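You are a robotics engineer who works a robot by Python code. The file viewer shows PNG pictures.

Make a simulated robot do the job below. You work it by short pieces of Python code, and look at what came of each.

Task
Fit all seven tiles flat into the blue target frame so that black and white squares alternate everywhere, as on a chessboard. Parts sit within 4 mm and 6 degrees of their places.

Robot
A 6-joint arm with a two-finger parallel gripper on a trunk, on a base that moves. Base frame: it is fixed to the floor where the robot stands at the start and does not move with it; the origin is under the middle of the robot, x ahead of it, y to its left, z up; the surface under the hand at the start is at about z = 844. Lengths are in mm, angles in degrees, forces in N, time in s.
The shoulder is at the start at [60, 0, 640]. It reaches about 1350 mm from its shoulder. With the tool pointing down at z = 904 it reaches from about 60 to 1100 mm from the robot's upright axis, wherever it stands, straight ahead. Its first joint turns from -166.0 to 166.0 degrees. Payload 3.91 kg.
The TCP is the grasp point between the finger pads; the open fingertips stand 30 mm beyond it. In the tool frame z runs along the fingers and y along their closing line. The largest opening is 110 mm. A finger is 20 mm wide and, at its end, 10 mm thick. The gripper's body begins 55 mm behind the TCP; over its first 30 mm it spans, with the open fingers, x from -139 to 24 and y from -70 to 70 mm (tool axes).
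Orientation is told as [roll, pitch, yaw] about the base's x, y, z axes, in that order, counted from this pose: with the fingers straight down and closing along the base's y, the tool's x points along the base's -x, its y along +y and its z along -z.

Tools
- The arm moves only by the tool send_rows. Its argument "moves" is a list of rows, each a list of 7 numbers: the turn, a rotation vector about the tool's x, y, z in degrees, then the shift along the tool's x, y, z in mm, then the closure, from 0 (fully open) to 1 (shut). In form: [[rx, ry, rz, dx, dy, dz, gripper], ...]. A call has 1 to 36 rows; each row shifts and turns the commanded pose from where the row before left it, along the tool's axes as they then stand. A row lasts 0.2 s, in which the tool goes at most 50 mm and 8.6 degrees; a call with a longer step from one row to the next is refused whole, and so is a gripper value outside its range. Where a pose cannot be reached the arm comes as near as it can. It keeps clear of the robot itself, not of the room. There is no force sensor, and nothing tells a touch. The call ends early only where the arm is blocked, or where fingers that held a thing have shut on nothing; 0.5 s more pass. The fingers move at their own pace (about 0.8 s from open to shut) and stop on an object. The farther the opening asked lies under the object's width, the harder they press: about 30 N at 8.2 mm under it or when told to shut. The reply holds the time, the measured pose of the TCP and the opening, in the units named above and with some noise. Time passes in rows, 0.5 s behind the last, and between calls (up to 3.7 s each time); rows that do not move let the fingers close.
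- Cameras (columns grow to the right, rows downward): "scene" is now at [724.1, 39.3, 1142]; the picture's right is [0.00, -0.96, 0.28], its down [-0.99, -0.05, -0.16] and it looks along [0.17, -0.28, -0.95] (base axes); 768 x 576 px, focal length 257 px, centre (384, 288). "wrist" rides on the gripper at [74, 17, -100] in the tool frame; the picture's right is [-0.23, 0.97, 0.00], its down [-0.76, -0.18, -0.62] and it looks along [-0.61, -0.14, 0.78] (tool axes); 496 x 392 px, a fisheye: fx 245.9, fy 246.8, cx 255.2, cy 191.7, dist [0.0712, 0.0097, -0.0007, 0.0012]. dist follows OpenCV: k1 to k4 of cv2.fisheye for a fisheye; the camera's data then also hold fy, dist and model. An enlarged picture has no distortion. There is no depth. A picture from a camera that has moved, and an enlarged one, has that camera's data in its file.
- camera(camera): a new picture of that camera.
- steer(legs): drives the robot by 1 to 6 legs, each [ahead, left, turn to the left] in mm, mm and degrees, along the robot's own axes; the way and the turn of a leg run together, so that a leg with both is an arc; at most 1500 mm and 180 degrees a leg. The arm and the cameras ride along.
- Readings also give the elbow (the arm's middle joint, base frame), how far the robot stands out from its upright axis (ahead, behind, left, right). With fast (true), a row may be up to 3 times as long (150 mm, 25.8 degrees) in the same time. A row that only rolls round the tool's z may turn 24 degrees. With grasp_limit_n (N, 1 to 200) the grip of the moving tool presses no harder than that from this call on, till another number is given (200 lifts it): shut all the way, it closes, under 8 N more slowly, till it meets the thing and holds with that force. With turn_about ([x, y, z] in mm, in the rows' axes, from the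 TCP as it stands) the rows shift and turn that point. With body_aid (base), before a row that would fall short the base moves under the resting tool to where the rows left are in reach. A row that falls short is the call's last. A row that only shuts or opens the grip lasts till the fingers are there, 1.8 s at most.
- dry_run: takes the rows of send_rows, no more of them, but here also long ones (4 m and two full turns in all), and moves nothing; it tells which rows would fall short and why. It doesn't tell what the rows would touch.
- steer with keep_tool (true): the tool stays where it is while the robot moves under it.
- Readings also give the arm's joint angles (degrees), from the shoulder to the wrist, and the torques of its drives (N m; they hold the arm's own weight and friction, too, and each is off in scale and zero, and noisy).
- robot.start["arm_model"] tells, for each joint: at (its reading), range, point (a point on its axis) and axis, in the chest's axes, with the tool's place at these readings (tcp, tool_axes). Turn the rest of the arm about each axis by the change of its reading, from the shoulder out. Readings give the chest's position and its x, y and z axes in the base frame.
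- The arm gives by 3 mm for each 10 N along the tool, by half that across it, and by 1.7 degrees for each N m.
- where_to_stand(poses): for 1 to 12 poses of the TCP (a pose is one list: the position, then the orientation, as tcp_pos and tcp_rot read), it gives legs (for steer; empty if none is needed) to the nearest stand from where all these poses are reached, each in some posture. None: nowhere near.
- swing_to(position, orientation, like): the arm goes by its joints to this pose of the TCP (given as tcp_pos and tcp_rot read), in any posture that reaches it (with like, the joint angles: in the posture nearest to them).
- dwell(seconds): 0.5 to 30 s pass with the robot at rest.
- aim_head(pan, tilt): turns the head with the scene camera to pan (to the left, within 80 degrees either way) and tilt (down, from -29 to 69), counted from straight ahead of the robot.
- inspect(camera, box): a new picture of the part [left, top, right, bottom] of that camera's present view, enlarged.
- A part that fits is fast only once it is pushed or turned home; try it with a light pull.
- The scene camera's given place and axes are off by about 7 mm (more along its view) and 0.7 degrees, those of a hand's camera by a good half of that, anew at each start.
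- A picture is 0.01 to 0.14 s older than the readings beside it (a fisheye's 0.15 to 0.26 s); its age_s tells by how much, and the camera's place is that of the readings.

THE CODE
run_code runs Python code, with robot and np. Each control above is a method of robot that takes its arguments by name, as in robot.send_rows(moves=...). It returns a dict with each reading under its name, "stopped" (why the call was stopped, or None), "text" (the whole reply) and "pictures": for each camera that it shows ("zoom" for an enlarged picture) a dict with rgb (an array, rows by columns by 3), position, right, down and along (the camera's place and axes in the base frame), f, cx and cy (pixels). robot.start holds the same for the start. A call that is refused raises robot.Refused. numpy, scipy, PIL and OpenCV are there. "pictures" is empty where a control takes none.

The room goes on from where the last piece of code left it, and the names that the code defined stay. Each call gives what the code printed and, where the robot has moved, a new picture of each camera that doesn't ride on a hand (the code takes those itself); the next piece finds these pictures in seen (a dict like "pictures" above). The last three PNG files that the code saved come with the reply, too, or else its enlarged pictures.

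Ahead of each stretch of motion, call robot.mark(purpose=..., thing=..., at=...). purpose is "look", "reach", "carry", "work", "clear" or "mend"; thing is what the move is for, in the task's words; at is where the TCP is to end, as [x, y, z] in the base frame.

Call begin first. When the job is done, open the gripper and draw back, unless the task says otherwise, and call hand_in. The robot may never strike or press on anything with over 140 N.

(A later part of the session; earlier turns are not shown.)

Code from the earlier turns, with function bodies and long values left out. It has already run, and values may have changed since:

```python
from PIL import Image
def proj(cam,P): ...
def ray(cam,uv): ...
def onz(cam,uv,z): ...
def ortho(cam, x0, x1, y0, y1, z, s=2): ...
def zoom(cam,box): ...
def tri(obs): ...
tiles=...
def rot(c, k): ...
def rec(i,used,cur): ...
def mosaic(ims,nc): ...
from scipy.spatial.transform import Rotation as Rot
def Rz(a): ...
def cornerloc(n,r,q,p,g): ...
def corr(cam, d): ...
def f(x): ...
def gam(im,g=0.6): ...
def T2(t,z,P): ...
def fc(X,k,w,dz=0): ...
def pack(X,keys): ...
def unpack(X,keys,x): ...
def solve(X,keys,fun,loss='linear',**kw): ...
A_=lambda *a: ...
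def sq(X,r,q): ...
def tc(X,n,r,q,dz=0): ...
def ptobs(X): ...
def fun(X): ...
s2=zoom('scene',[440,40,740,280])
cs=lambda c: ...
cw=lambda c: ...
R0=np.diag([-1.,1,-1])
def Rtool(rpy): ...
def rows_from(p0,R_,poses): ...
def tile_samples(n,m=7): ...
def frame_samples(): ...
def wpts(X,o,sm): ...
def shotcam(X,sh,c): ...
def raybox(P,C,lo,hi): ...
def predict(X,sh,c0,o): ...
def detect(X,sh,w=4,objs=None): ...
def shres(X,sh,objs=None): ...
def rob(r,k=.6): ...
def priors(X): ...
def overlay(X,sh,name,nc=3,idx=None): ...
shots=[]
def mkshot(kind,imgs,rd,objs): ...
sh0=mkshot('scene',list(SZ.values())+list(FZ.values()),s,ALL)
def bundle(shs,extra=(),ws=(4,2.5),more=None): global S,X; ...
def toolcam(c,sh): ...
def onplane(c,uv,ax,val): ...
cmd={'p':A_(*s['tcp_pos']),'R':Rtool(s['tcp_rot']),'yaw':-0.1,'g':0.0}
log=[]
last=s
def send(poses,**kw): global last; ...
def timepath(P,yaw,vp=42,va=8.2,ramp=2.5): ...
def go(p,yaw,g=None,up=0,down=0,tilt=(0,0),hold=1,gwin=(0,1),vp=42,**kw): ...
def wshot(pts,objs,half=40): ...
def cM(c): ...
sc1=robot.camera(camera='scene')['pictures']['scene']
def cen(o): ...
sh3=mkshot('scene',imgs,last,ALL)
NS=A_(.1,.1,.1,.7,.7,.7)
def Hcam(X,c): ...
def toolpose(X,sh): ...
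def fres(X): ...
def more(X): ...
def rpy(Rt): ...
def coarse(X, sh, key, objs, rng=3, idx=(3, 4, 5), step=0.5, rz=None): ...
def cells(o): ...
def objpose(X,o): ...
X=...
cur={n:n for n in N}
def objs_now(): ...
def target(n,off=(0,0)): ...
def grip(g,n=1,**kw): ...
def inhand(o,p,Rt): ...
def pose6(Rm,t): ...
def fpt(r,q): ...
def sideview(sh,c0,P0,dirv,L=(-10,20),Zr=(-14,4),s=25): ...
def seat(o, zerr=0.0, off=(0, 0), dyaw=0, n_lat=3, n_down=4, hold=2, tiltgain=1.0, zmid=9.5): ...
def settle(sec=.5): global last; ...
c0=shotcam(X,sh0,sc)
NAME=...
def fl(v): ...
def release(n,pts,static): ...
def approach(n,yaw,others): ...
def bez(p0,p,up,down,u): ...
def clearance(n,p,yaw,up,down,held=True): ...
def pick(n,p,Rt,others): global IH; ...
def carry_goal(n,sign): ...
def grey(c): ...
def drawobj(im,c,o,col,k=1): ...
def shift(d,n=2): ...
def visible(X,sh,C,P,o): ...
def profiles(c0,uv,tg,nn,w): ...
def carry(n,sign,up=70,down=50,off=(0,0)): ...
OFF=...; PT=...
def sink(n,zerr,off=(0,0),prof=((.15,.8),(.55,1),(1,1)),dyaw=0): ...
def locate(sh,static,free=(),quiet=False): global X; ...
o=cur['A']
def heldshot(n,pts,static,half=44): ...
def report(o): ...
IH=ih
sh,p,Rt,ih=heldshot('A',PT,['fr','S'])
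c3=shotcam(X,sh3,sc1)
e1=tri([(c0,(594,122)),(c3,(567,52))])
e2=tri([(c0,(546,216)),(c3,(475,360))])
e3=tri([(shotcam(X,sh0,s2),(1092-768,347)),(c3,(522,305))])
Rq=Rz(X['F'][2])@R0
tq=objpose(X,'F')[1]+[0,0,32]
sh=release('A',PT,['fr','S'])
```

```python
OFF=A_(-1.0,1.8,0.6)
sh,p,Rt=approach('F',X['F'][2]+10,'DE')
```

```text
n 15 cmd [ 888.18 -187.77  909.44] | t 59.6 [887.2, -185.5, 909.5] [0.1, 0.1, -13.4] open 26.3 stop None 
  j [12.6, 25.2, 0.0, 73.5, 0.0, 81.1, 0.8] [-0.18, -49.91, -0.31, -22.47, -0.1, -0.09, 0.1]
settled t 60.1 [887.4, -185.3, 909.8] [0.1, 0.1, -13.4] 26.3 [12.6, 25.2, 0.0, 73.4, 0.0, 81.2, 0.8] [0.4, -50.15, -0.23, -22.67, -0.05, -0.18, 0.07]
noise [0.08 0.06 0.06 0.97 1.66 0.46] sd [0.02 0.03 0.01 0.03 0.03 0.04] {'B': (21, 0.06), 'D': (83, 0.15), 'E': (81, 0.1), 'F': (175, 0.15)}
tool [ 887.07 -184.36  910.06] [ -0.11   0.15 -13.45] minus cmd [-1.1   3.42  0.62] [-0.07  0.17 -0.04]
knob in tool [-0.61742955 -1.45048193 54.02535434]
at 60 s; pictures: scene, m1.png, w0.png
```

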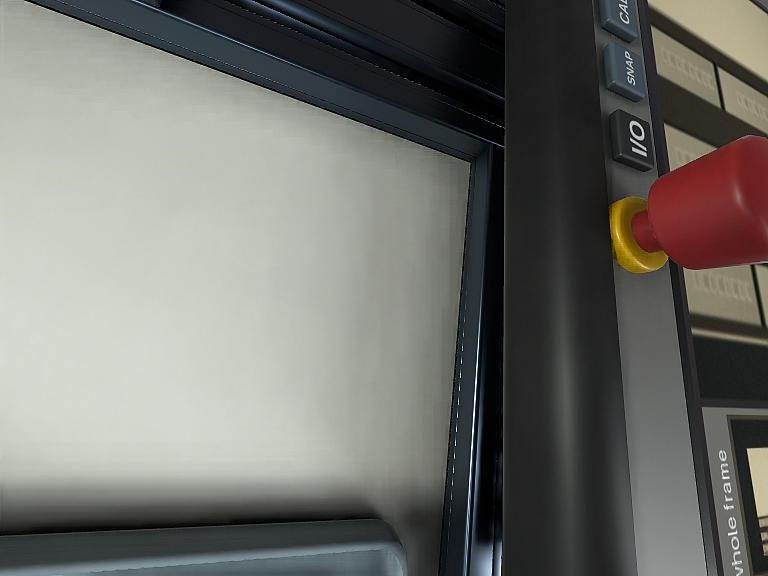

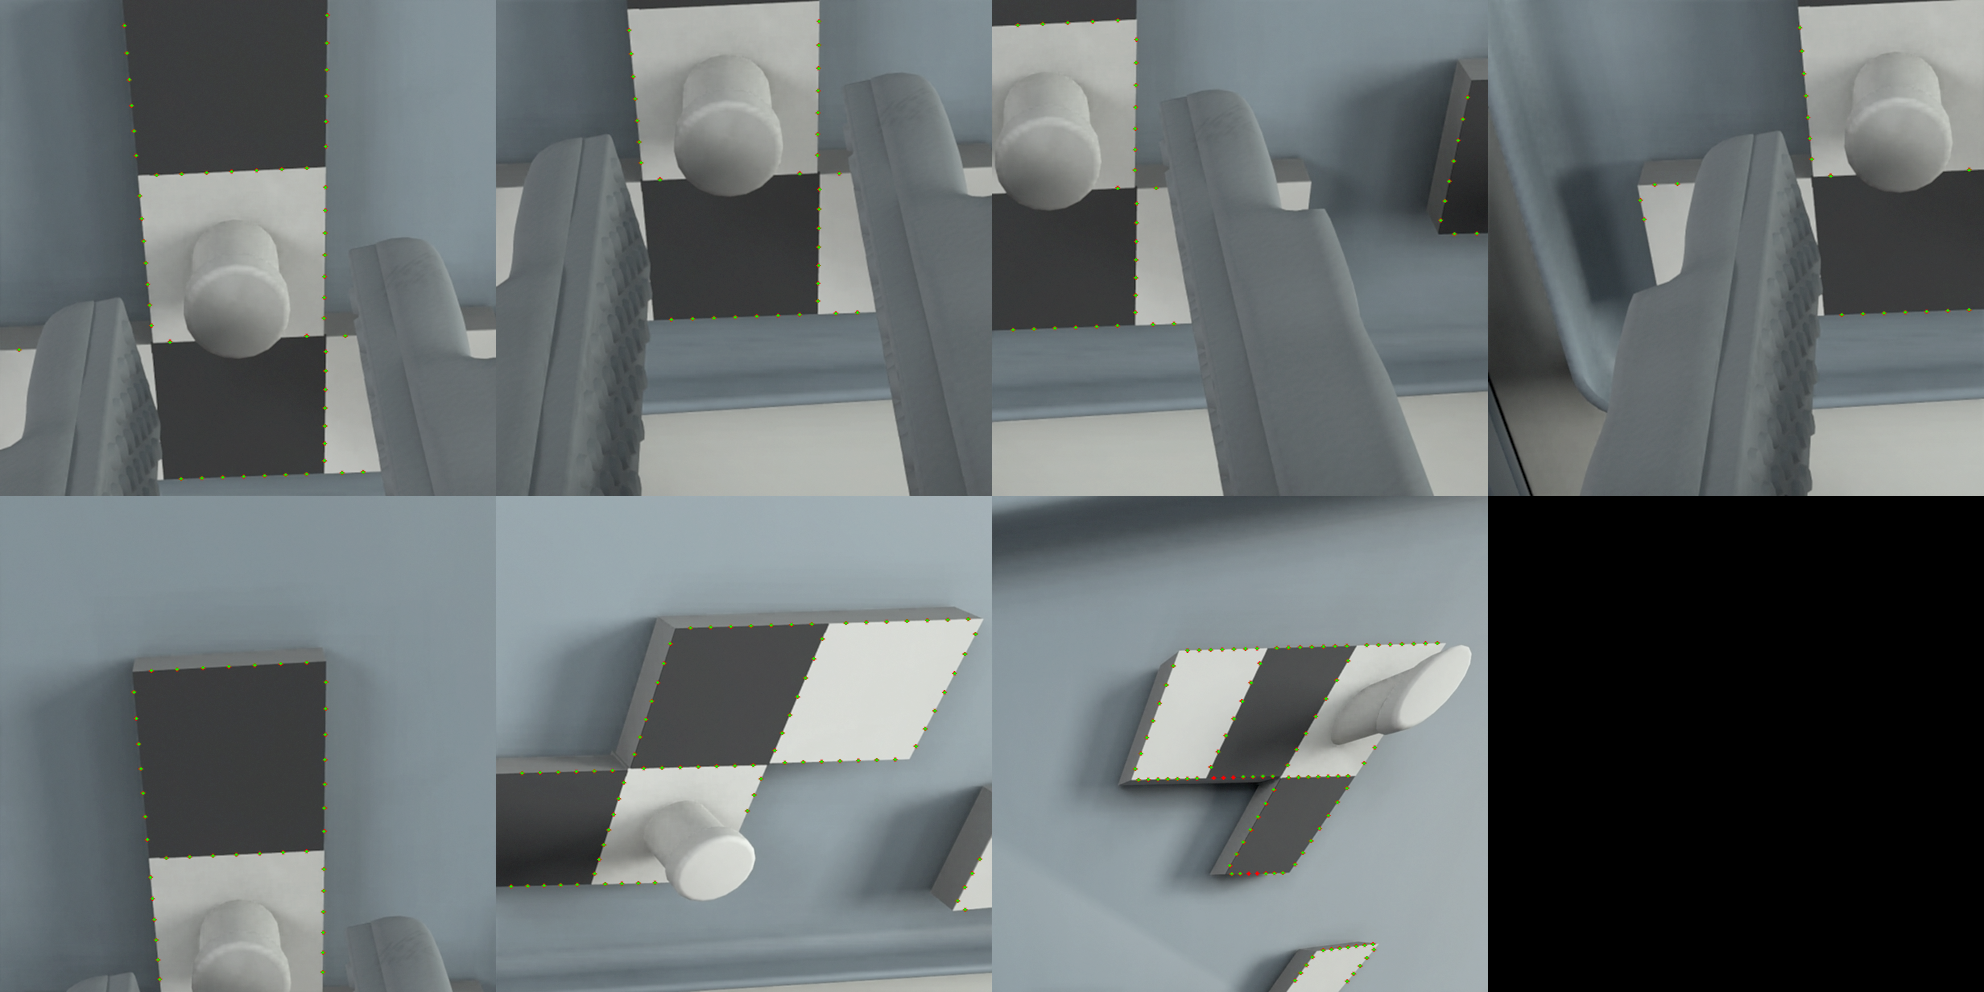

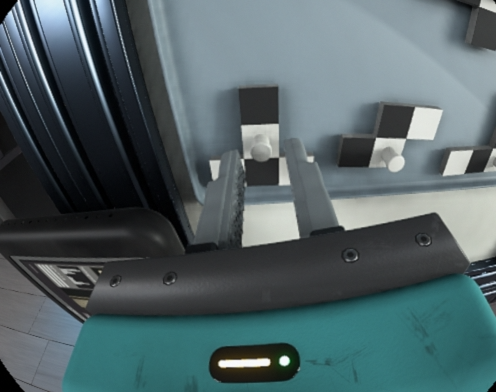

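```python
ok=pick('F',p,Rt,'D');print(ok)
if ok:
    IH[1][2]=32.5;OFF=A_(-1.6,1.8,0.5)
    carry('F',-1,60,50,off=(-1.0,-1.2))
    PT=[fpt(0,0),fpt(4,0),fpt(4.3,2),fpt(2,0),fpt(0,2),fpt(1,1.5),fpt(3,1),fpt(4.3,4)]
    sh,p,Rt,ih=heldshot('F',PT,['fr','S'])
    locate(sh,['fr','S'],['Gp','Cp','Ap']);[report(o) for o in ('Gp','Cp','Ap')]
    overlay(X,sh,'m1.png',4,[0,1,2,3,4,5,6,10])
```

```text
n 4 cmd [ 888.28 -189.39  887.61] | t 61.3 [887.6, -188.8, 887.6] [0.1, 0.1, -13.4] open 26.3 stop None 
  j [12.8, 25.6, 0.0, 75.2, 0.0, 79.0, 0.6] [-0.35, -50.06, -0.21, -21.84, -0.03, -0.17, 0.11]
noise [-0.08  0.15 -0.01 -0.26  1.29  1.15] sd [0.02 0.04 0.02 0.03 0.02 0.06] {'B': (3, 0.28), 'D': (73, 0.17), 'F': (111, 0.2)}
tool [ 887.96 -186.5   889.33] [ -0.12   0.19 -13.47] minus cmd [-0.32  2.89  1.71] [-0.07  0.21 -0.06]
knob in tool [ 0.77434385  0.39603366 33.29140503]
n 1 cmd [ 888.28 -189.39  887.61] | t 61.9 [889.2, -188.3, 888.4] [0.1, 0.2, -13.4] open 12.6 stop None 
  j [12.8, 25.6, 0.0, 75.1, 0.1, 79.1, 0.7] [0.17, -51.01, -0.2, -22.92, -0.01, -0.14, 0.04]
True
[649.24309615 -76.62782763 908.6       ] -101.47763832041936 {'C': 9.3}
n 14 cmd [649.24 -76.63 908.6 ] | t 66.0 [647.1, -74.5, 907.7] [-0.1, 0.0, -101.2] open 12.6 stop None 
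  j [7.3, 0.7, 0.0, 106.5, 0.0, 72.7, 93.9] [0.43, -25.85, -0.42, -22.26, -0.31, -0.03, 0.05]
settled t 66.5 [647.0, -74.5, 907.7] [-0.1, 0.0, -101.2] 12.6 [7.3, 0.7, 0.0, 106.5, 0.0, 72.7, 93.9] [0.05, -25.73, -0.18, -22.15, -0.21, 0.04, 0.07]
Fh29 [ 648.26  -73.89 -110.99  876.88    0.58   -0.64] [0.02 0.04 0.02 0.09 0.06 0.09]
noise [ 0.01 -0.02  0.1   0.61  0.89 -0.05] sd [0.02 0.02 0.01 0.03 0.02 0.01] {'Ap': (76, 0.79), 'Cp': (124, 0.5), 'Fh29': (87, 0.2), 'Gp': (138, 0.73), 'fr': (193, 0.14), 'S': (13, 0.36)}
tool [647.69 -75.29 907.49] [  -0.14    0.05 -101.27] minus cmd [-1.55  1.34 -1.11] [0.07 0.13 0.21]
in hand [ -1.45   0.36  -9.72 -30.61   0.65   0.65]
Fh29 err u,v,z [-0.63 -0.87 12.78] yaw 0.43 cell z [12.78 12.43 12.61 12.25 13.13]
Gp [ 693.    -33.97 -111.37] [0.01 0.01 0.02]
Cp [682.77 -58.7  158.4 ] [0.01 0.01 0.03]
Ap [654.55   9.04 158.42] [0.01 0.01 0.02]
noise [ 0.01 -0.02  0.1   0.61  0.89 -0.05] sd [0.02 0.02 0.01 0.03 0.02 0.01] {'Ap': (138, 0.28), 'Cp': (127, 0.25), 'Fh29': (87, 0.2), 'Gp': (142, 0.22), 'fr': (197, 0.14), 'S': (13, 0.36)}
tool [647.69 -75.29 907.49] [  -0.14    0.05 -101.27] minus cmd [-1.55  1.34 -1.11] [0.07 0.13 0.21]
Gp err u,v,z [0.46 0.7  0.  ] yaw 0.05 cell z [0. 0. 0.]
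Cp err u,v,z [-0.02 -0.09  0.  ] yaw -0.18 cell z [0. 0. 0. 0.]
Ap err u,v,z [0.91 0.73 0.  ] yaw -0.16 cell z [0. 0. 0. 0.]
at 67 s; pictures: scene, w0.png, m1.png
```

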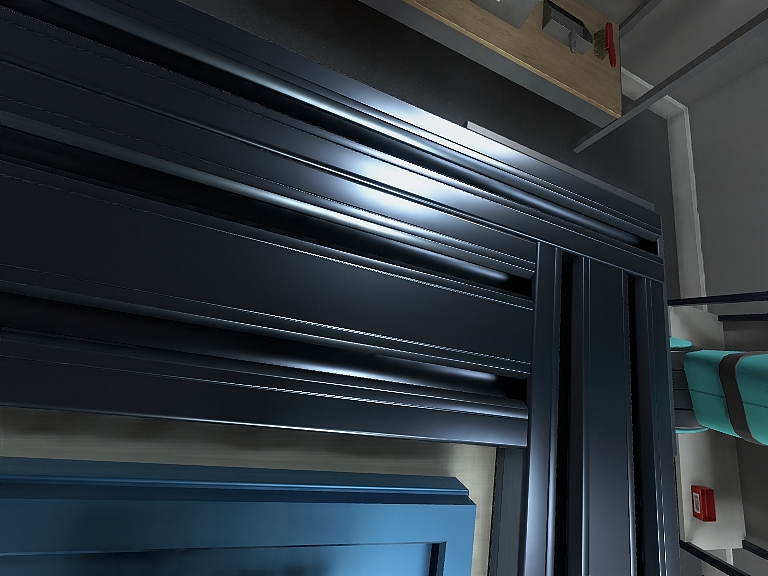

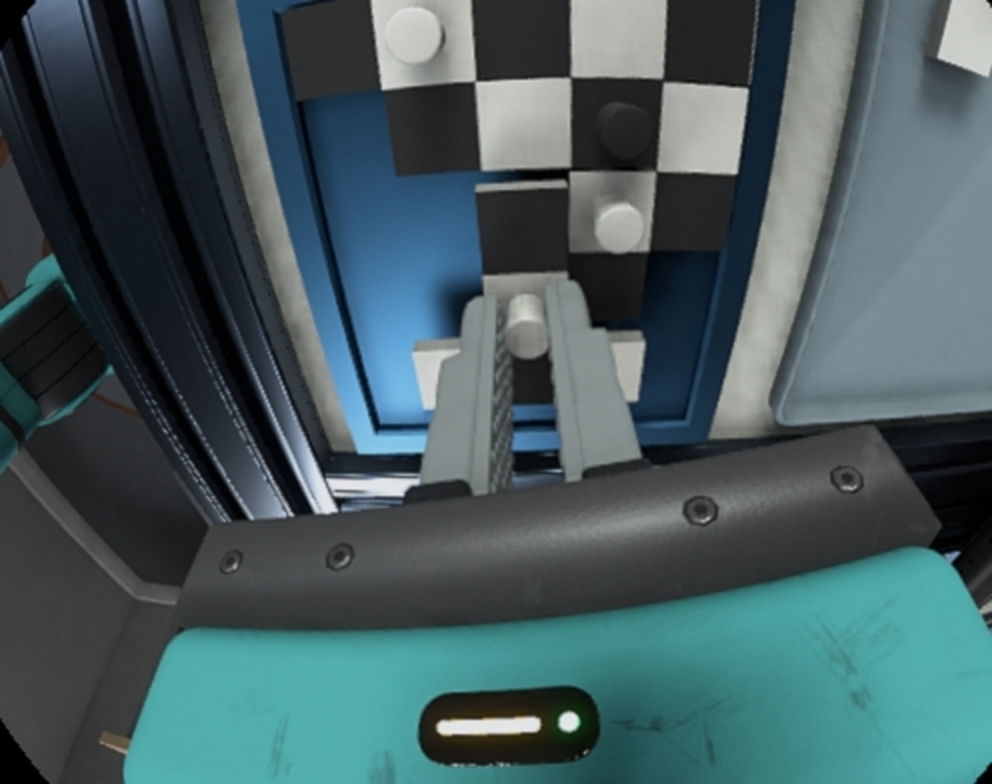

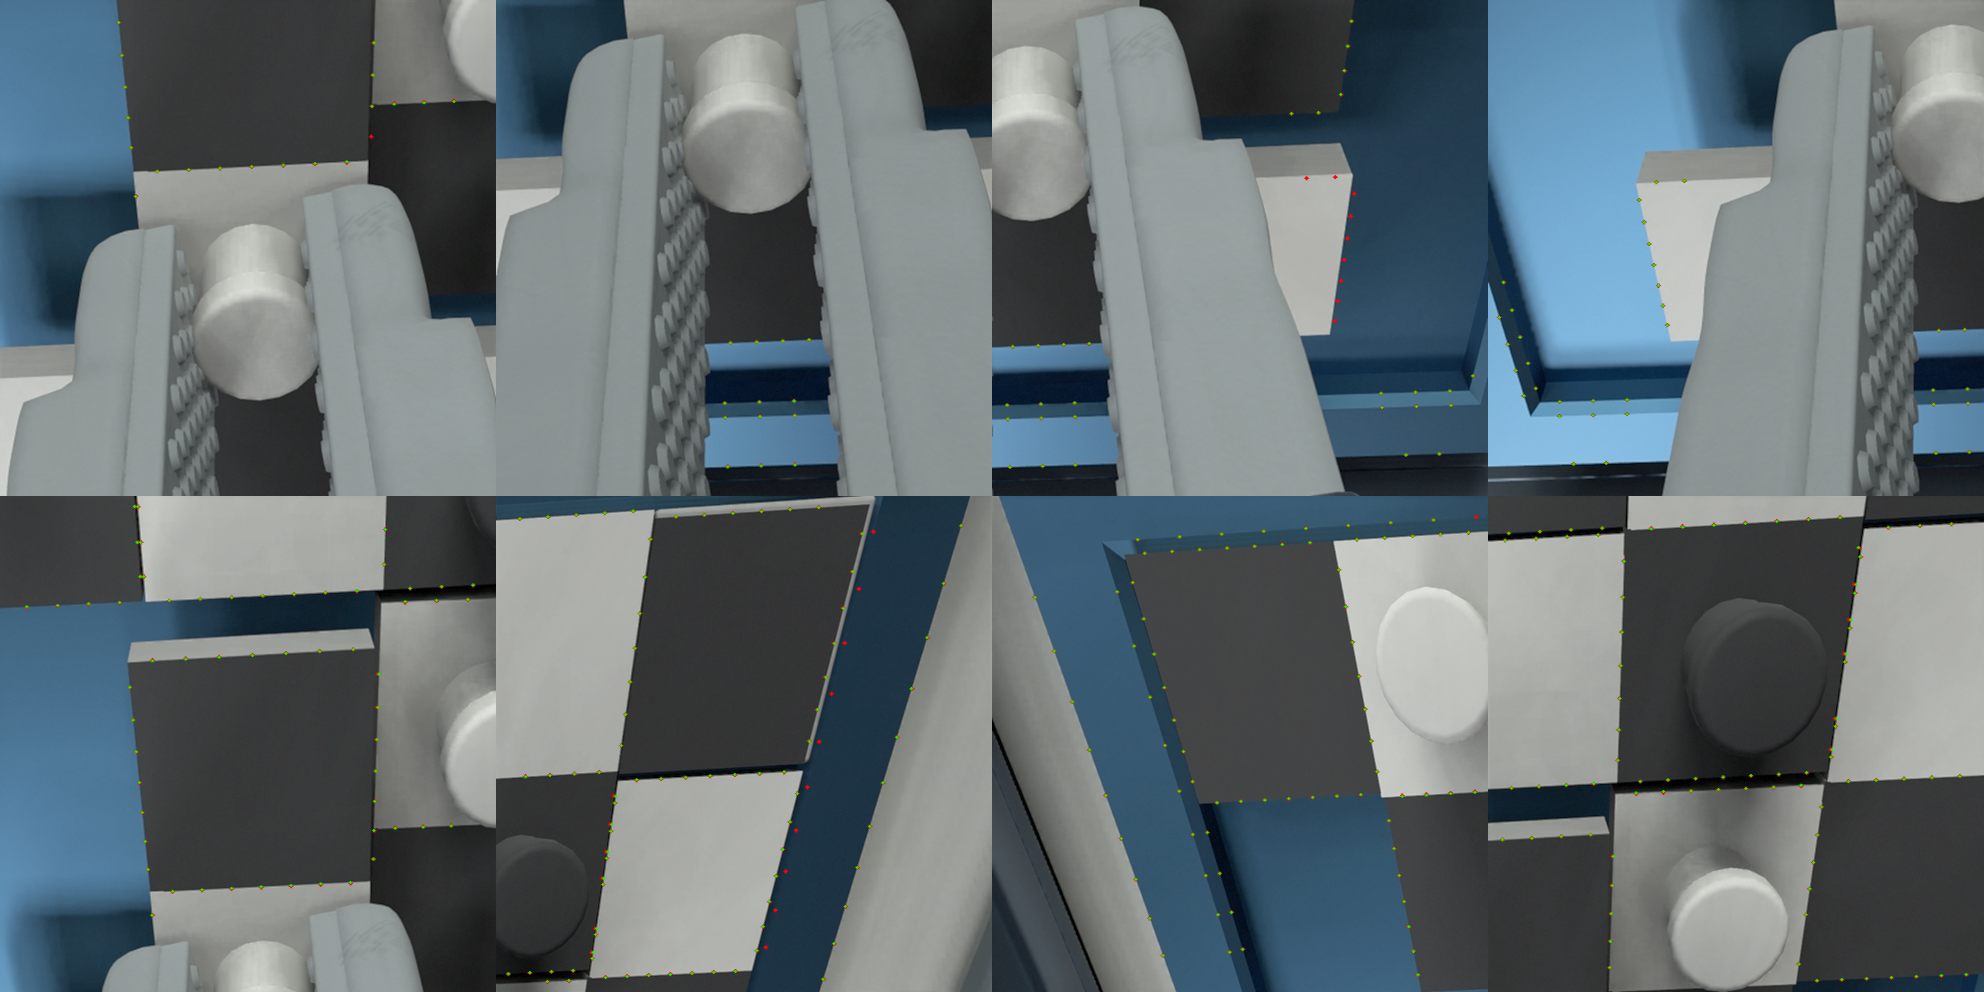

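```python
def refit(sh,o):
    global X
    best=None;x00=X[o].copy();rs=np.random.RandomState(0);C=shotcam(X,sh,sh['imgs'][0])['position'];t=objpose(X,o)[1];vd=(t-C)/np.linalg.norm(t-C)
    for dd in (0,-1.5,1.5):
        Y=dict(X);x0=x00.copy();x0[[0,1,3]]+=vd*dd;Y[o]=x0
        for w,k in ((10,6),(6,2),(3,.8),(2,.5)):
            detect(Y,sh,w,[o]);Y,So,R=solve(Y,[o],lambda Z:np.r_[rob(shres(Z,sh),k)/.5,(Z[o]-x0)/3],max_nfev=15)
        sc_=np.exp(-(shres(Y,sh)/.7)**2).sum()
        if best is None or sc_>best[0]: best=(sc_,Y[o])
    X[o]=best[1];detect(X,sh,2.5);r=shres(X,sh,[o]);p,Rt=toolpose(X,sh);ih=inhand(o,p,Rt)
    print('refit',len(r),np.median(np.abs(r)).round(2),'in hand',pose6(R0@ih[0],R0@ih[1]).round(2));report(o);return ih
IH=refit(sh,cur['F'])
def place(n,entry,final,dyaw=0,zend=0.):
    o=cur[n];t=objpose(X,o)[1];z0=t[2]-X['zp'][0];poses=[];entry=A_(*entry);final=A_(*final)
    for z,a in ((z0-.7,0),(8.5 if z0>10 else z0-1.5,0),(6,0),(4,.2),(2,.7),(.7+zend,1),(zend,1)):
        poses.append((cmd['p']+target(n,entry+(final-entry)*a)[0]+[0,0,z]-t,Rz(dyaw)@cmd['R'],cmd['g']))
    send(poses);cmd['yaw']+=dyaw;settle()
ye=lambda n:(X[cur[n]][2]-target(n)[1]+180)%360-180
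place('F',(-.7,-.9),(0,-.3),-ye('F'))
sh,p,Rt,ih=heldshot('F',PT,['fr','S']);ih=refit(sh,cur['F'])
overlay(X,sh,'m1.png',4,[0,2,3,4])
```

```text
refit 87 0.2 in hand [ -1.45   0.36  -9.72 -30.61   0.66   0.65]
Fh29 err u,v,z [-0.63 -0.87 12.78] yaw 0.43 cell z [12.78 12.43 12.61 12.25 13.13]
n 7 cmd [650.04 -76.33 895.82] | t 68.2 [649.7, -75.2, 895.6] [0.0, 0.0, -101.7] open 12.6 stop None 
  j [7.2, 1.0, 0.0, 107.3, 0.0, 71.6, 94.5] [0.47, -25.61, -0.15, -22.01, -0.22, -0.02, 0.02]
settled t 68.7 [649.7, -75.2, 895.7] [0.0, 0.0, -101.7] 12.6 [7.2, 1.0, 0.0, 107.3, 0.0, 71.6, 94.5] [0.29, -25.92, -0.12, -22.13, -0.26, 0.04, 0.09]
Fh30 [ 649.55  -72.95 -111.47  866.54    1.31   -1.15] [0.02 0.03 0.03 0.08 0.06 0.09]
noise [ 0.06 -0.02  0.   -0.1   0.96 -0.96] sd [0.02 0.02 0.01 0.03 0.02 0.01] {'Ap': (124, 0.27), 'Cp': (94, 0.28), 'Fh30': (84, 0.21), 'Gp': (95, 0.3), 'fr': (161, 0.15), 'S': (11, 0.33)}
tool [648.72 -74.71 896.09] [  -0.19    0.03 -101.75] minus cmd [-1.31  1.62  0.27] [0.06 0.18 0.15]
in hand [ -1.88   0.56  -9.71 -29.54   1.05   1.49]
Fh30 err u,v,z [0.22 0.48 2.44] yaw -0.05 cell z [2.44 1.7  1.96 1.43 3.19]
refit 89 0.15 in hand [ -2.12   0.65  -9.61 -29.4    0.86   1.28]
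Fh30 err u,v,z [0.27 0.74 2.58] yaw 0.06 cell z [2.58 1.95 2.15 1.75 3.22]
at 69 s; pictures: scene, m1.png
```

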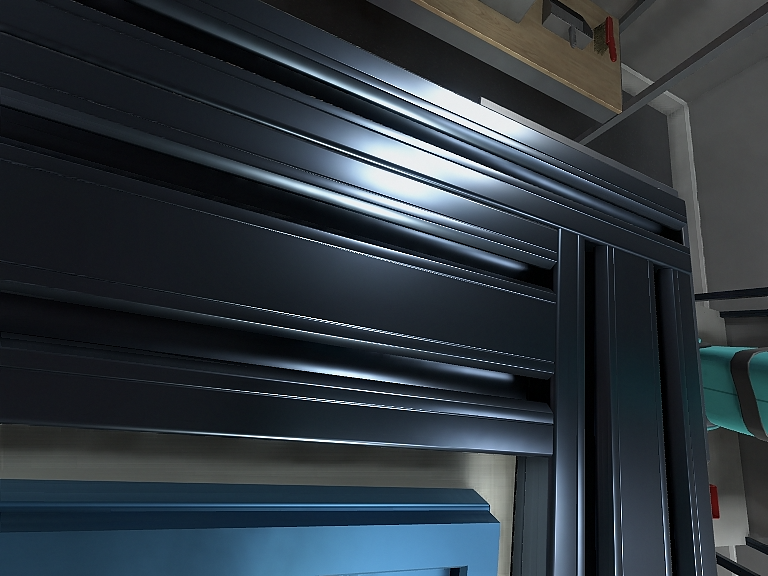

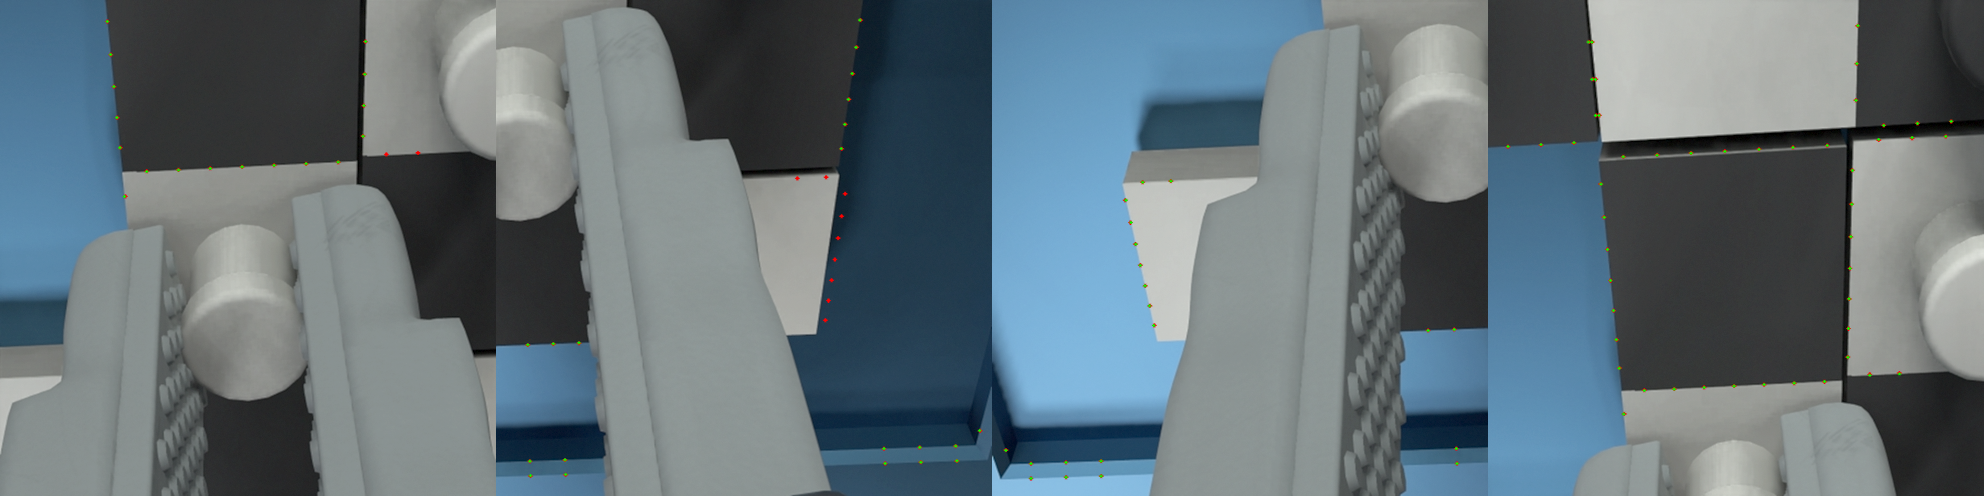

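```python
predict0=predict
def predict(X,sh,c0,o):
    out=predict0(X,sh,c0,o)
    if o in('fr','S') or len(out[0])==0: return out
    sm=out[0];Rm,_=objpose(X,o);Q=wpts(X,o,sm)+sm[:,6:9]@Rm.T*2.5;bad=np.zeros(len(sm),bool)
    for q in sh['objs']:
        if q in('fr',o): continue
        Rq,t=objpose(X,q);L=(Q-t)@Rq
        for c in (tiles[q[0]][0] if q!='S' else [(0,0)]):
            bad|=(np.abs(L[:,0]+c[0]*26)<13)&(np.abs(L[:,1]+c[1]*26)<13)&(np.abs(L[:,2])<20)
    ok=~(bad&(sm[:,9]==0));return tuple(a[ok] for a in out)
ih=refit(shots[-2],'Fh29')
p,Rt=locate(sh,['fr','S']);ih=refit(sh,cur['F'])
overlay(X,sh,'m1.png',4,[0,2,3,4])
```

```text
refit 65 0.1 in hand [ -0.92   0.11  -9.75 -31.74   0.26  -0.03]
Fh29 err u,v,z [-0.78 -1.43 11.65] yaw 0.4 cell z [11.65 11.63 11.69 11.58 11.67]
noise [ 0.06 -0.02  0.   -0.1   0.96 -0.96] sd [0.02 0.02 0.01 0.03 0.02 0.01] {'Ap': (89, 0.24), 'Cp': (94, 0.28), 'Fh30': (58, 0.19), 'Gp': (73, 0.28), 'fr': (161, 0.15), 'S': (11, 0.33)}
tool [648.72 -74.71 896.09] [  -0.19    0.03 -101.75] minus cmd [-1.31  1.62  0.27] [0.06 0.18 0.15]
refit 64 0.08 in hand [ -0.92   0.12  -9.75 -31.71   0.18   0.12]
Fh30 err u,v,z [-0.06 -0.53  0.28] yaw -0.08 cell z [0.28 0.21 0.2  0.23 0.34]
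at 69 s; pictures: m1.png
```

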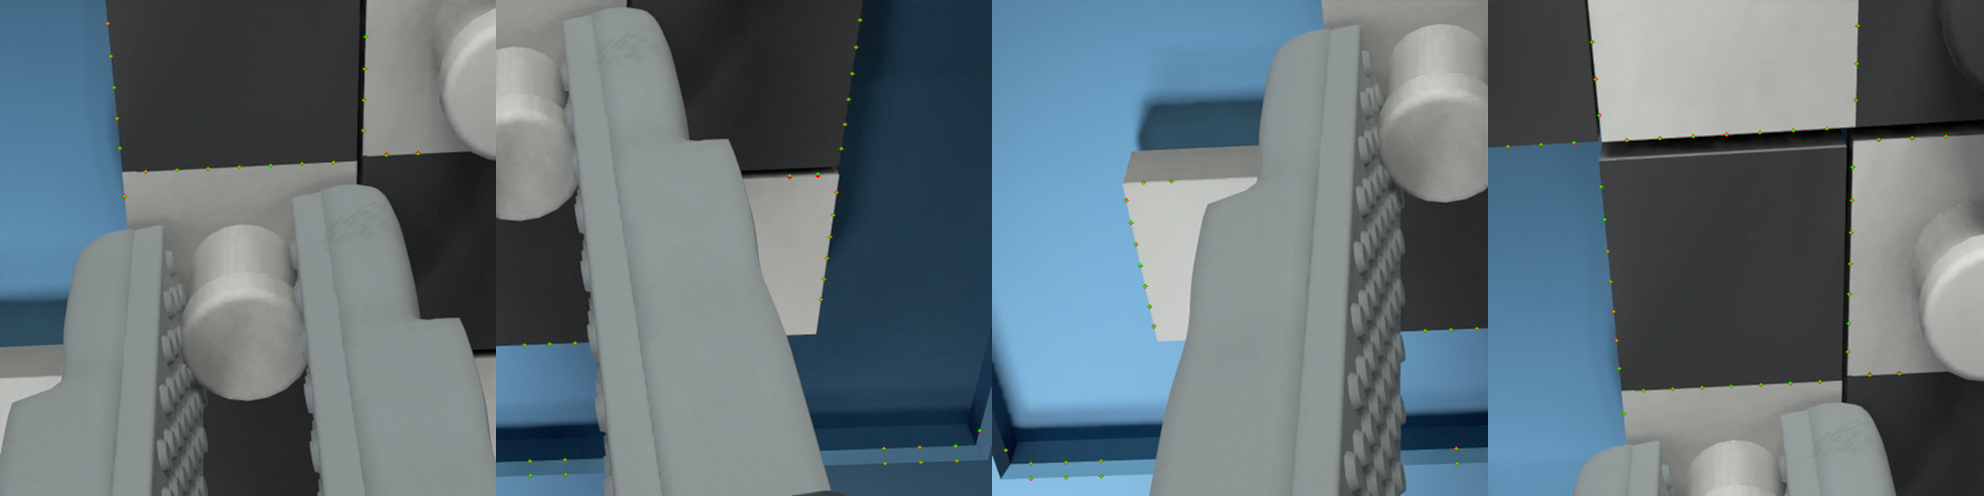

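```python
sh=release('F',PT,['fr','S'])
overlay(X,sh,'m2.png',4,[0,2,3,4])
OFF=A_(-1.5,2.0,1.0)
print(clearance('D',objpose(X,'D')[1]+[0,0,54]-OFF,X['D'][2]-80,50,25,held=False))
def approach(n,yaw,others,vp=32):
    t=objpose(X,cur[n])[1]
    robot.mark(purpose='reach',thing=NAME[n],at=fl(t+[0,0,32]))
    go(t+[0,0,32+22]-OFF,yaw,up=60,down=25,hold=0,vp=vp);settle()
    sh=wshot(cells(cur[n])+[cen(cur[o]) for o in others],objs_now(),48)
    p,Rt=locate(sh,[cur[n]]+[cur[o] for o in others])
    print('knob in tool',(t-p)@Rt);overlay(X,sh,'m1.png',4,range(4))
    Image.fromarray(log[-1]['cam']['rgb']).save('w0.png')
    return sh,p,Rt
sh,p,Rt=approach('D',X['D'][2]-80,'BE')
```

```text
n 1 cmd [650.04 -76.33 895.82] | t 69.2 [649.7, -75.3, 895.5] [-0.1, 0.0, -101.7] open 26.7 stop None 
  j [7.2, 1.1, 0.0, 107.3, 0.0, 71.6, 94.5] [0.44, -25.53, -0.43, -21.8, -0.24, 0.04, 0.07]
settled t 69.7 [649.7, -75.3, 895.5] [-0.1, 0.0, -101.7] 26.7 [7.2, 1.1, 0.0, 107.3, 0.0, 71.6, 94.5] [0.28, -26.17, -0.36, -21.85, -0.23, 0.02, 0.04]
Ap [654.53   9.01 158.43] [0.01 0.01 0.03]
Cp [682.75 -58.72 158.41] [0.01 0.01 0.02]
Fp [ 648.91  -73.78 -111.47] [0.01 0.01 0.02]
Gp [ 692.97  -33.97 -111.35] [0.01 0.01 0.02]
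noise [ 0.07 -0.02  0.   -0.15  0.97 -0.99] sd [0.02 0.03 0.01 0.04 0.03 0.01] {'Ap': (89, 0.24), 'Cp': (112, 0.21), 'Fp': (100, 0.15), 'Gp': (87, 0.15), 'fr': (169, 0.14), 'S': (10, 0.37)}
tool [648.66 -74.77 895.87] [  -0.26    0.04 -101.76] minus cmd [-1.37  1.56  0.05] [0.09 0.24 0.15]
Ap err u,v,z [0.9 0.7 0. ] yaw -0.15 cell z [0. 0. 0. 0.]
Cp err u,v,z [-0.03 -0.11  0.  ] yaw -0.17 cell z [0. 0. 0. 0.]
Fp err u,v,z [-0.07 -0.52  0.  ] yaw -0.05 cell z [0. 0. 0. 0. 0.]
Gp err u,v,z [0.44 0.69 0.  ] yaw 0.07 cell z [0. 0. 0.]
{'F': 4.5, 'C': 19.4, 'D': 17.1}
n 13 cmd [ 938.1  -102.97  909.04] | t 72.7 [938.3, -101.3, 909.8] [0.0, 0.1, -104.5] open 26.7 stop None 
  j [6.6, 29.1, 0.0, 67.4, 0.1, 83.3, 97.9] [1.0, -53.63, -0.32, -21.76, -0.21, 0.0, 0.03]
settled t 73.2 [936.4, -101.6, 909.2] [0.0, 0.1, -104.5] 26.7 [6.6, 29.1, 0.0, 67.4, 0.1, 83.2, 97.9] [0.48, -53.74, -0.2, -21.66, -0.25, -0.02, 0.05]
noise [-0.01 -0.18  0.09 -0.04  1.38 -0.97] sd [0.03 0.03 0.01 0.03 0.03 0.04] {'B': (15, 0.18), 'D': (194, 0.21), 'E': (84, 0.2)}
tool [ 937.   -101.3   909.43] [   0.      0.18 -104.57] minus cmd [-1.1   1.67  0.39] [ 0.17 -0.05 -0.13]
knob in tool [ 0.04974658 -0.47763972 53.39212086]
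at 73 s; pictures: scene, m2.png, m1.png, w0.png
```

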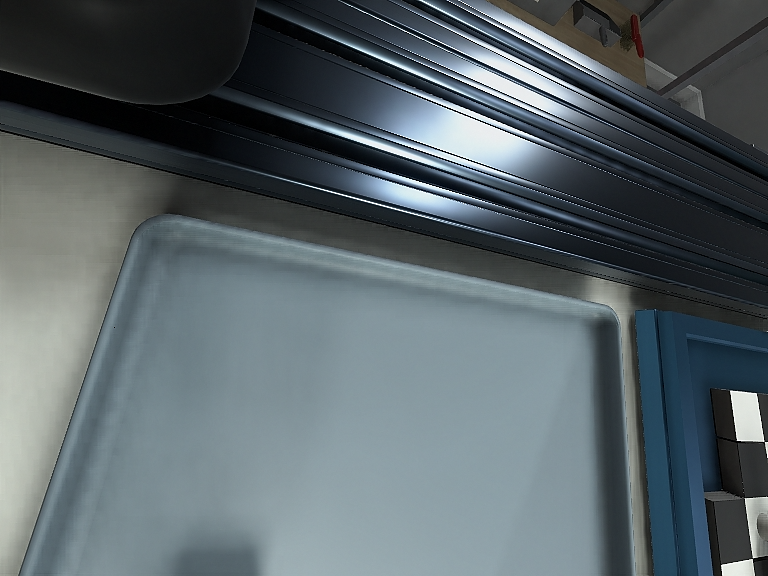

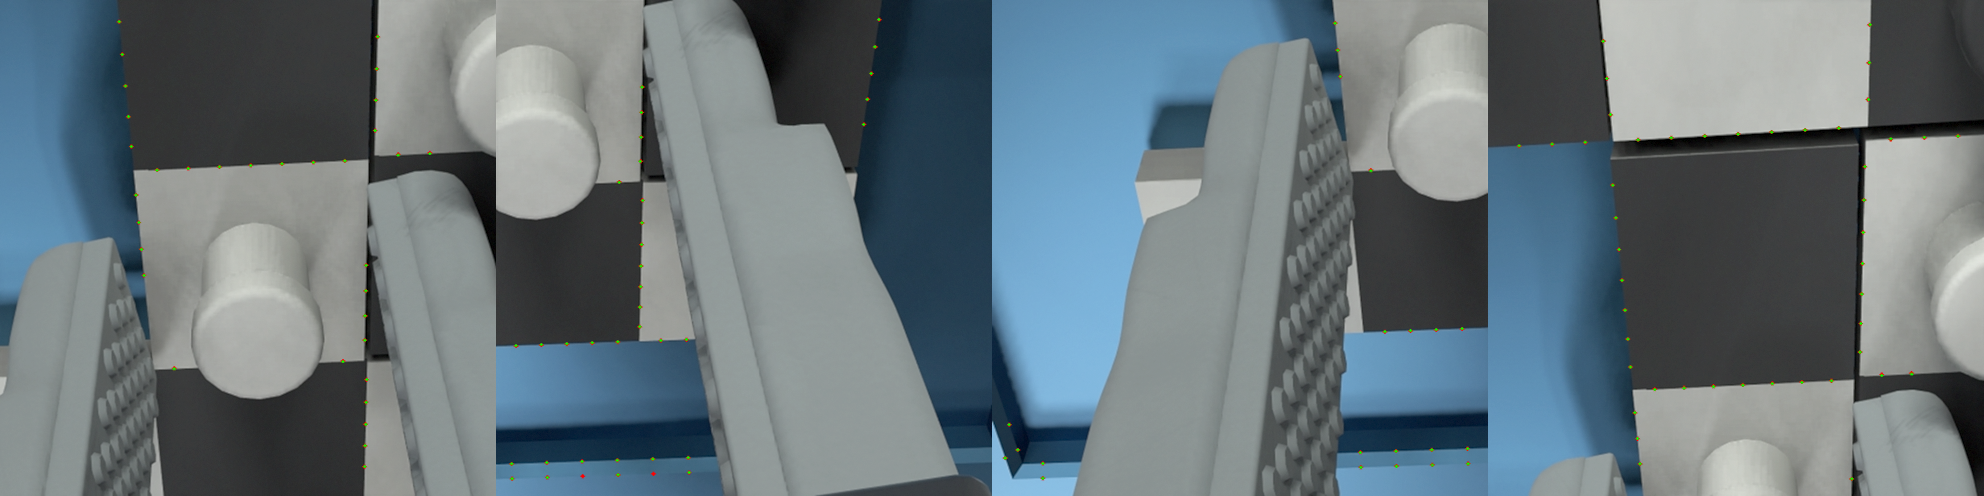

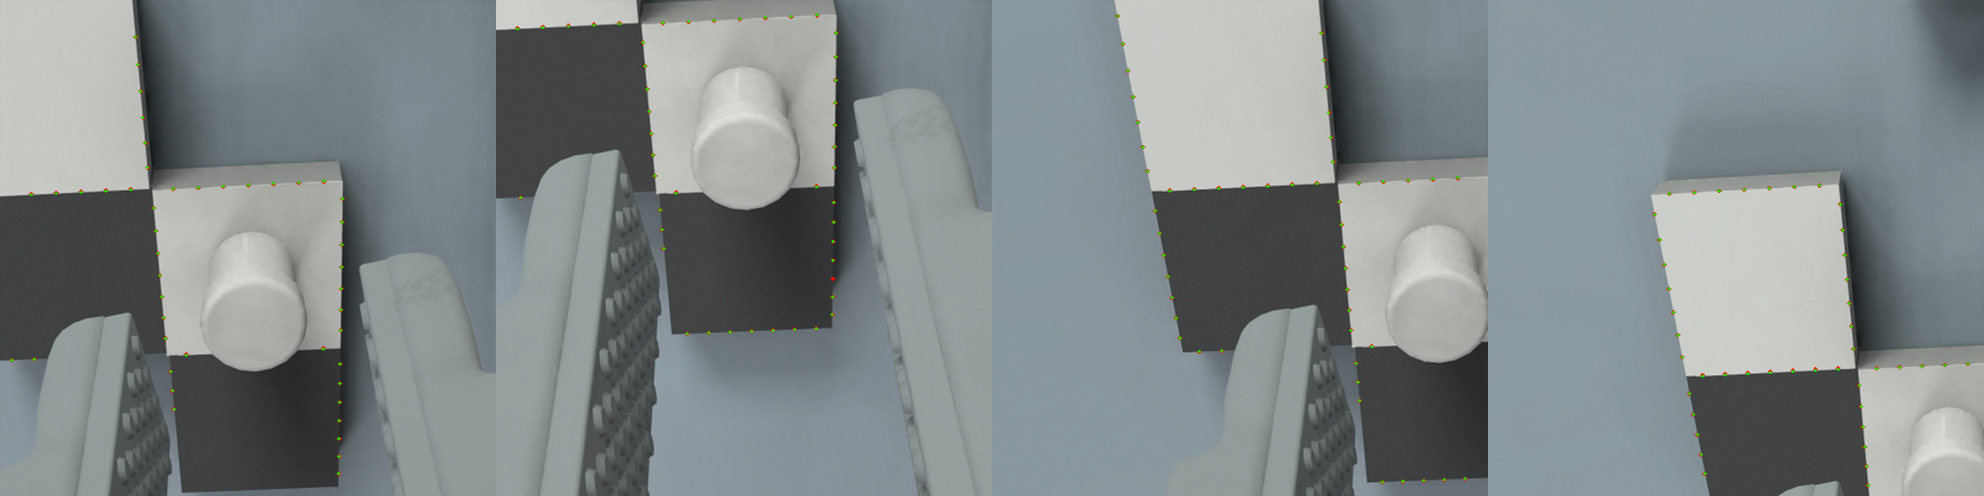

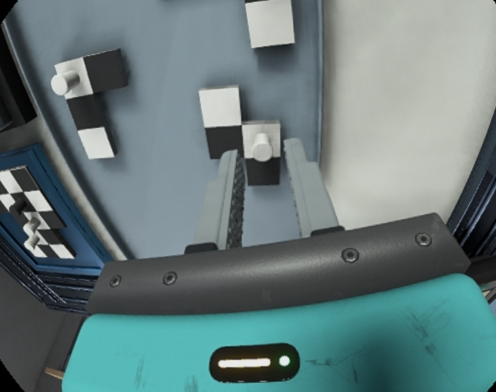

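```python
def carry(n,sign,up=70,down=50,off=(0,0),vp=30):
    g,yaw=carry_goal(n,sign);g=g+Rz(X['fr'][2])@A_(off[0],off[1],0)
    for _ in range(8):
        cl=clearance(n,g,yaw,up,down)
        if min(cl.values(),default=99)>12: break
        down+=10
    print(g,yaw,down,cl);assert min(cl.values(),default=99)>12
    robot.mark(purpose='carry',thing=NAME[n],at=fl(target(n)[0]+[0,0,32]))
    go(g,yaw,up=up,down=down,hold=0,vp=vp);settle()
    Image.fromarray(log[-1]['cam']['rgb']).resize((992,784),Image.LANCZOS).save('w0.png')
ok=pick('D',p,Rt,'E');print(ok)
if ok:
    IH[1][2]=32.5;OFF=A_(-1.5,1.4,-0.5)
    carry('D',1,50,60,off=(-.4,.1))
    PT=[fpt(0,0),fpt(4,0),fpt(4.3,3),fpt(2,.5),fpt(0,2),fpt(1,1.5),fpt(1.5,3.7),fpt(4.3,5)]
    sh,p,Rt,ih=heldshot('D',PT,['fr','S']);ih=refit(sh,cur['D'])
    locate(sh,['fr','S'],['Gp','Cp','Ap','Fp'],quiet=True);[report(o) for o in ('Gp','Cp','Ap','Fp')]
    overlay(X,sh,'m1.png',4,[0,1,2,3,4,5,6,10])
```

```text
n 4 cmd [ 937.7  -102.63  887.84] | t 74.5 [936.6, -100.1, 885.9] [0.0, 0.1, -104.5] open 26.7 stop None 
  j [6.6, 29.1, 0.0, 69.7, 0.2, 80.9, 97.9] [0.45, -53.49, -0.38, -21.87, -0.3, -0.03, 0.05]
noise [ 0.01 -0.1  -0.03  1.06  1.97  0.28] sd [0.03 0.03 0.01 0.02 0.03 0.04] {'D': (141, 0.24), 'E': (83, 0.21)}
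tool [ 936.   -100.5   887.84] [   0.01    0.19 -104.56] minus cmd [-1.7   2.13  0.  ] [ 0.18 -0.06 -0.13]
knob in tool [-0.40226656  0.69084494 31.80585869]
n 1 cmd [ 937.7  -102.63  887.84] | t 75.1 [936.5, -100.3, 885.5] [-0.1, 0.2, -104.5] open 12.4 stop None 
  j [6.6, 29.1, 0.0, 69.6, 0.2, 81.0, 97.9] [0.69, -52.83, -0.36, -22.35, -0.28, 0.07, 0.08]
True
[635.72000518 -40.42467191 909.6       ] -101.55390195488522 70 {'C': 29.1, 'G': 29.7, 'A': 27.7, 'F': 13.1}
n 15 cmd [635.72 -40.42 909.6 ] | t 78.5 [634.8, -37.8, 908.9] [0.2, -0.2, -101.4] open 12.4 stop None 
  j [3.7, -1.1, 0.0, 108.2, -0.2, 72.5, 97.8] [0.5, -24.56, -0.4, -22.16, -0.17, -0.05, 0.04]
settled t 79.0 [634.4, -37.9, 908.7] [0.2, -0.2, -101.4] 12.4 [3.7, -1.1, 0.0, 108.2, -0.2, 72.5, 97.8] [0.26, -23.58, -0.18, -22.26, -0.2, 0.06, 0.04]
Dh34 [633.95 -38.4  -21.12 878.06  -1.09   0.24] [0.04 0.04 0.05 0.11 0.16 0.12]
noise [-0.1  -0.08  0.1   0.49  0.39 -1.77] sd [0.04 0.05 0.01 0.06 0.04 0.05] {'Ap': (60, 0.31), 'Cp': (119, 0.29), 'Dh34': (110, 0.19), 'Fp': (39, 0.2), 'Gp': (100, 0.25), 'fr': (144, 0.09), 'S': (14, 0.45)}
tool [633.71 -38.04 909.08] [   0.23   -0.2  -101.42] minus cmd [-2.01  2.39 -0.52] [-0.24 -0.18  0.14]
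in hand [  0.2    0.18  80.31 -31.02  -0.25  -0.92]
Dh34 err u,v,z [-0.95  0.98 13.96] yaw 0.3 cell z [13.96 14.47 13.89 13.39]
refit 110 0.19 in hand [  0.2    0.18  80.31 -31.02  -0.25  -0.92]
Dh34 err u,v,z [-0.95  0.98 13.96] yaw 0.3 cell z [13.96 14.46 13.89 13.39]
noise [-0.1  -0.08  0.1   0.49  0.39 -1.77] sd [0.04 0.05 0.01 0.06 0.04 0.05] {'Ap': (60, 0.08), 'Cp': (119, 0.16), 'Dh34': (110, 0.19), 'Fp': (39, 0.12), 'Gp': (100, 0.22), 'fr': (146, 0.09), 'S': (14, 0.45)}
tool [633.71 -38.04 909.08] [   0.23   -0.2  -101.42] minus cmd [-2.01  2.39 -0.52] [-0.24 -0.18  0.14]
Gp err u,v,z [0.41 0.7  0.  ] yaw 0.03 cell z [0. 0. 0.]
Cp err u,v,z [-0.06 -0.06  0.  ] yaw -0.17 cell z [0. 0. 0. 0.]
Ap err u,v,z [0.86 0.69 0.  ] yaw -0.13 cell z [0. 0. 0. 0.]
Fp err u,v,z [-0.09 -0.51  0.  ] yaw 0.01 cell z [0. 0. 0. 0. 0.]
at 79 s; pictures: scene, w0.png, m1.png
```

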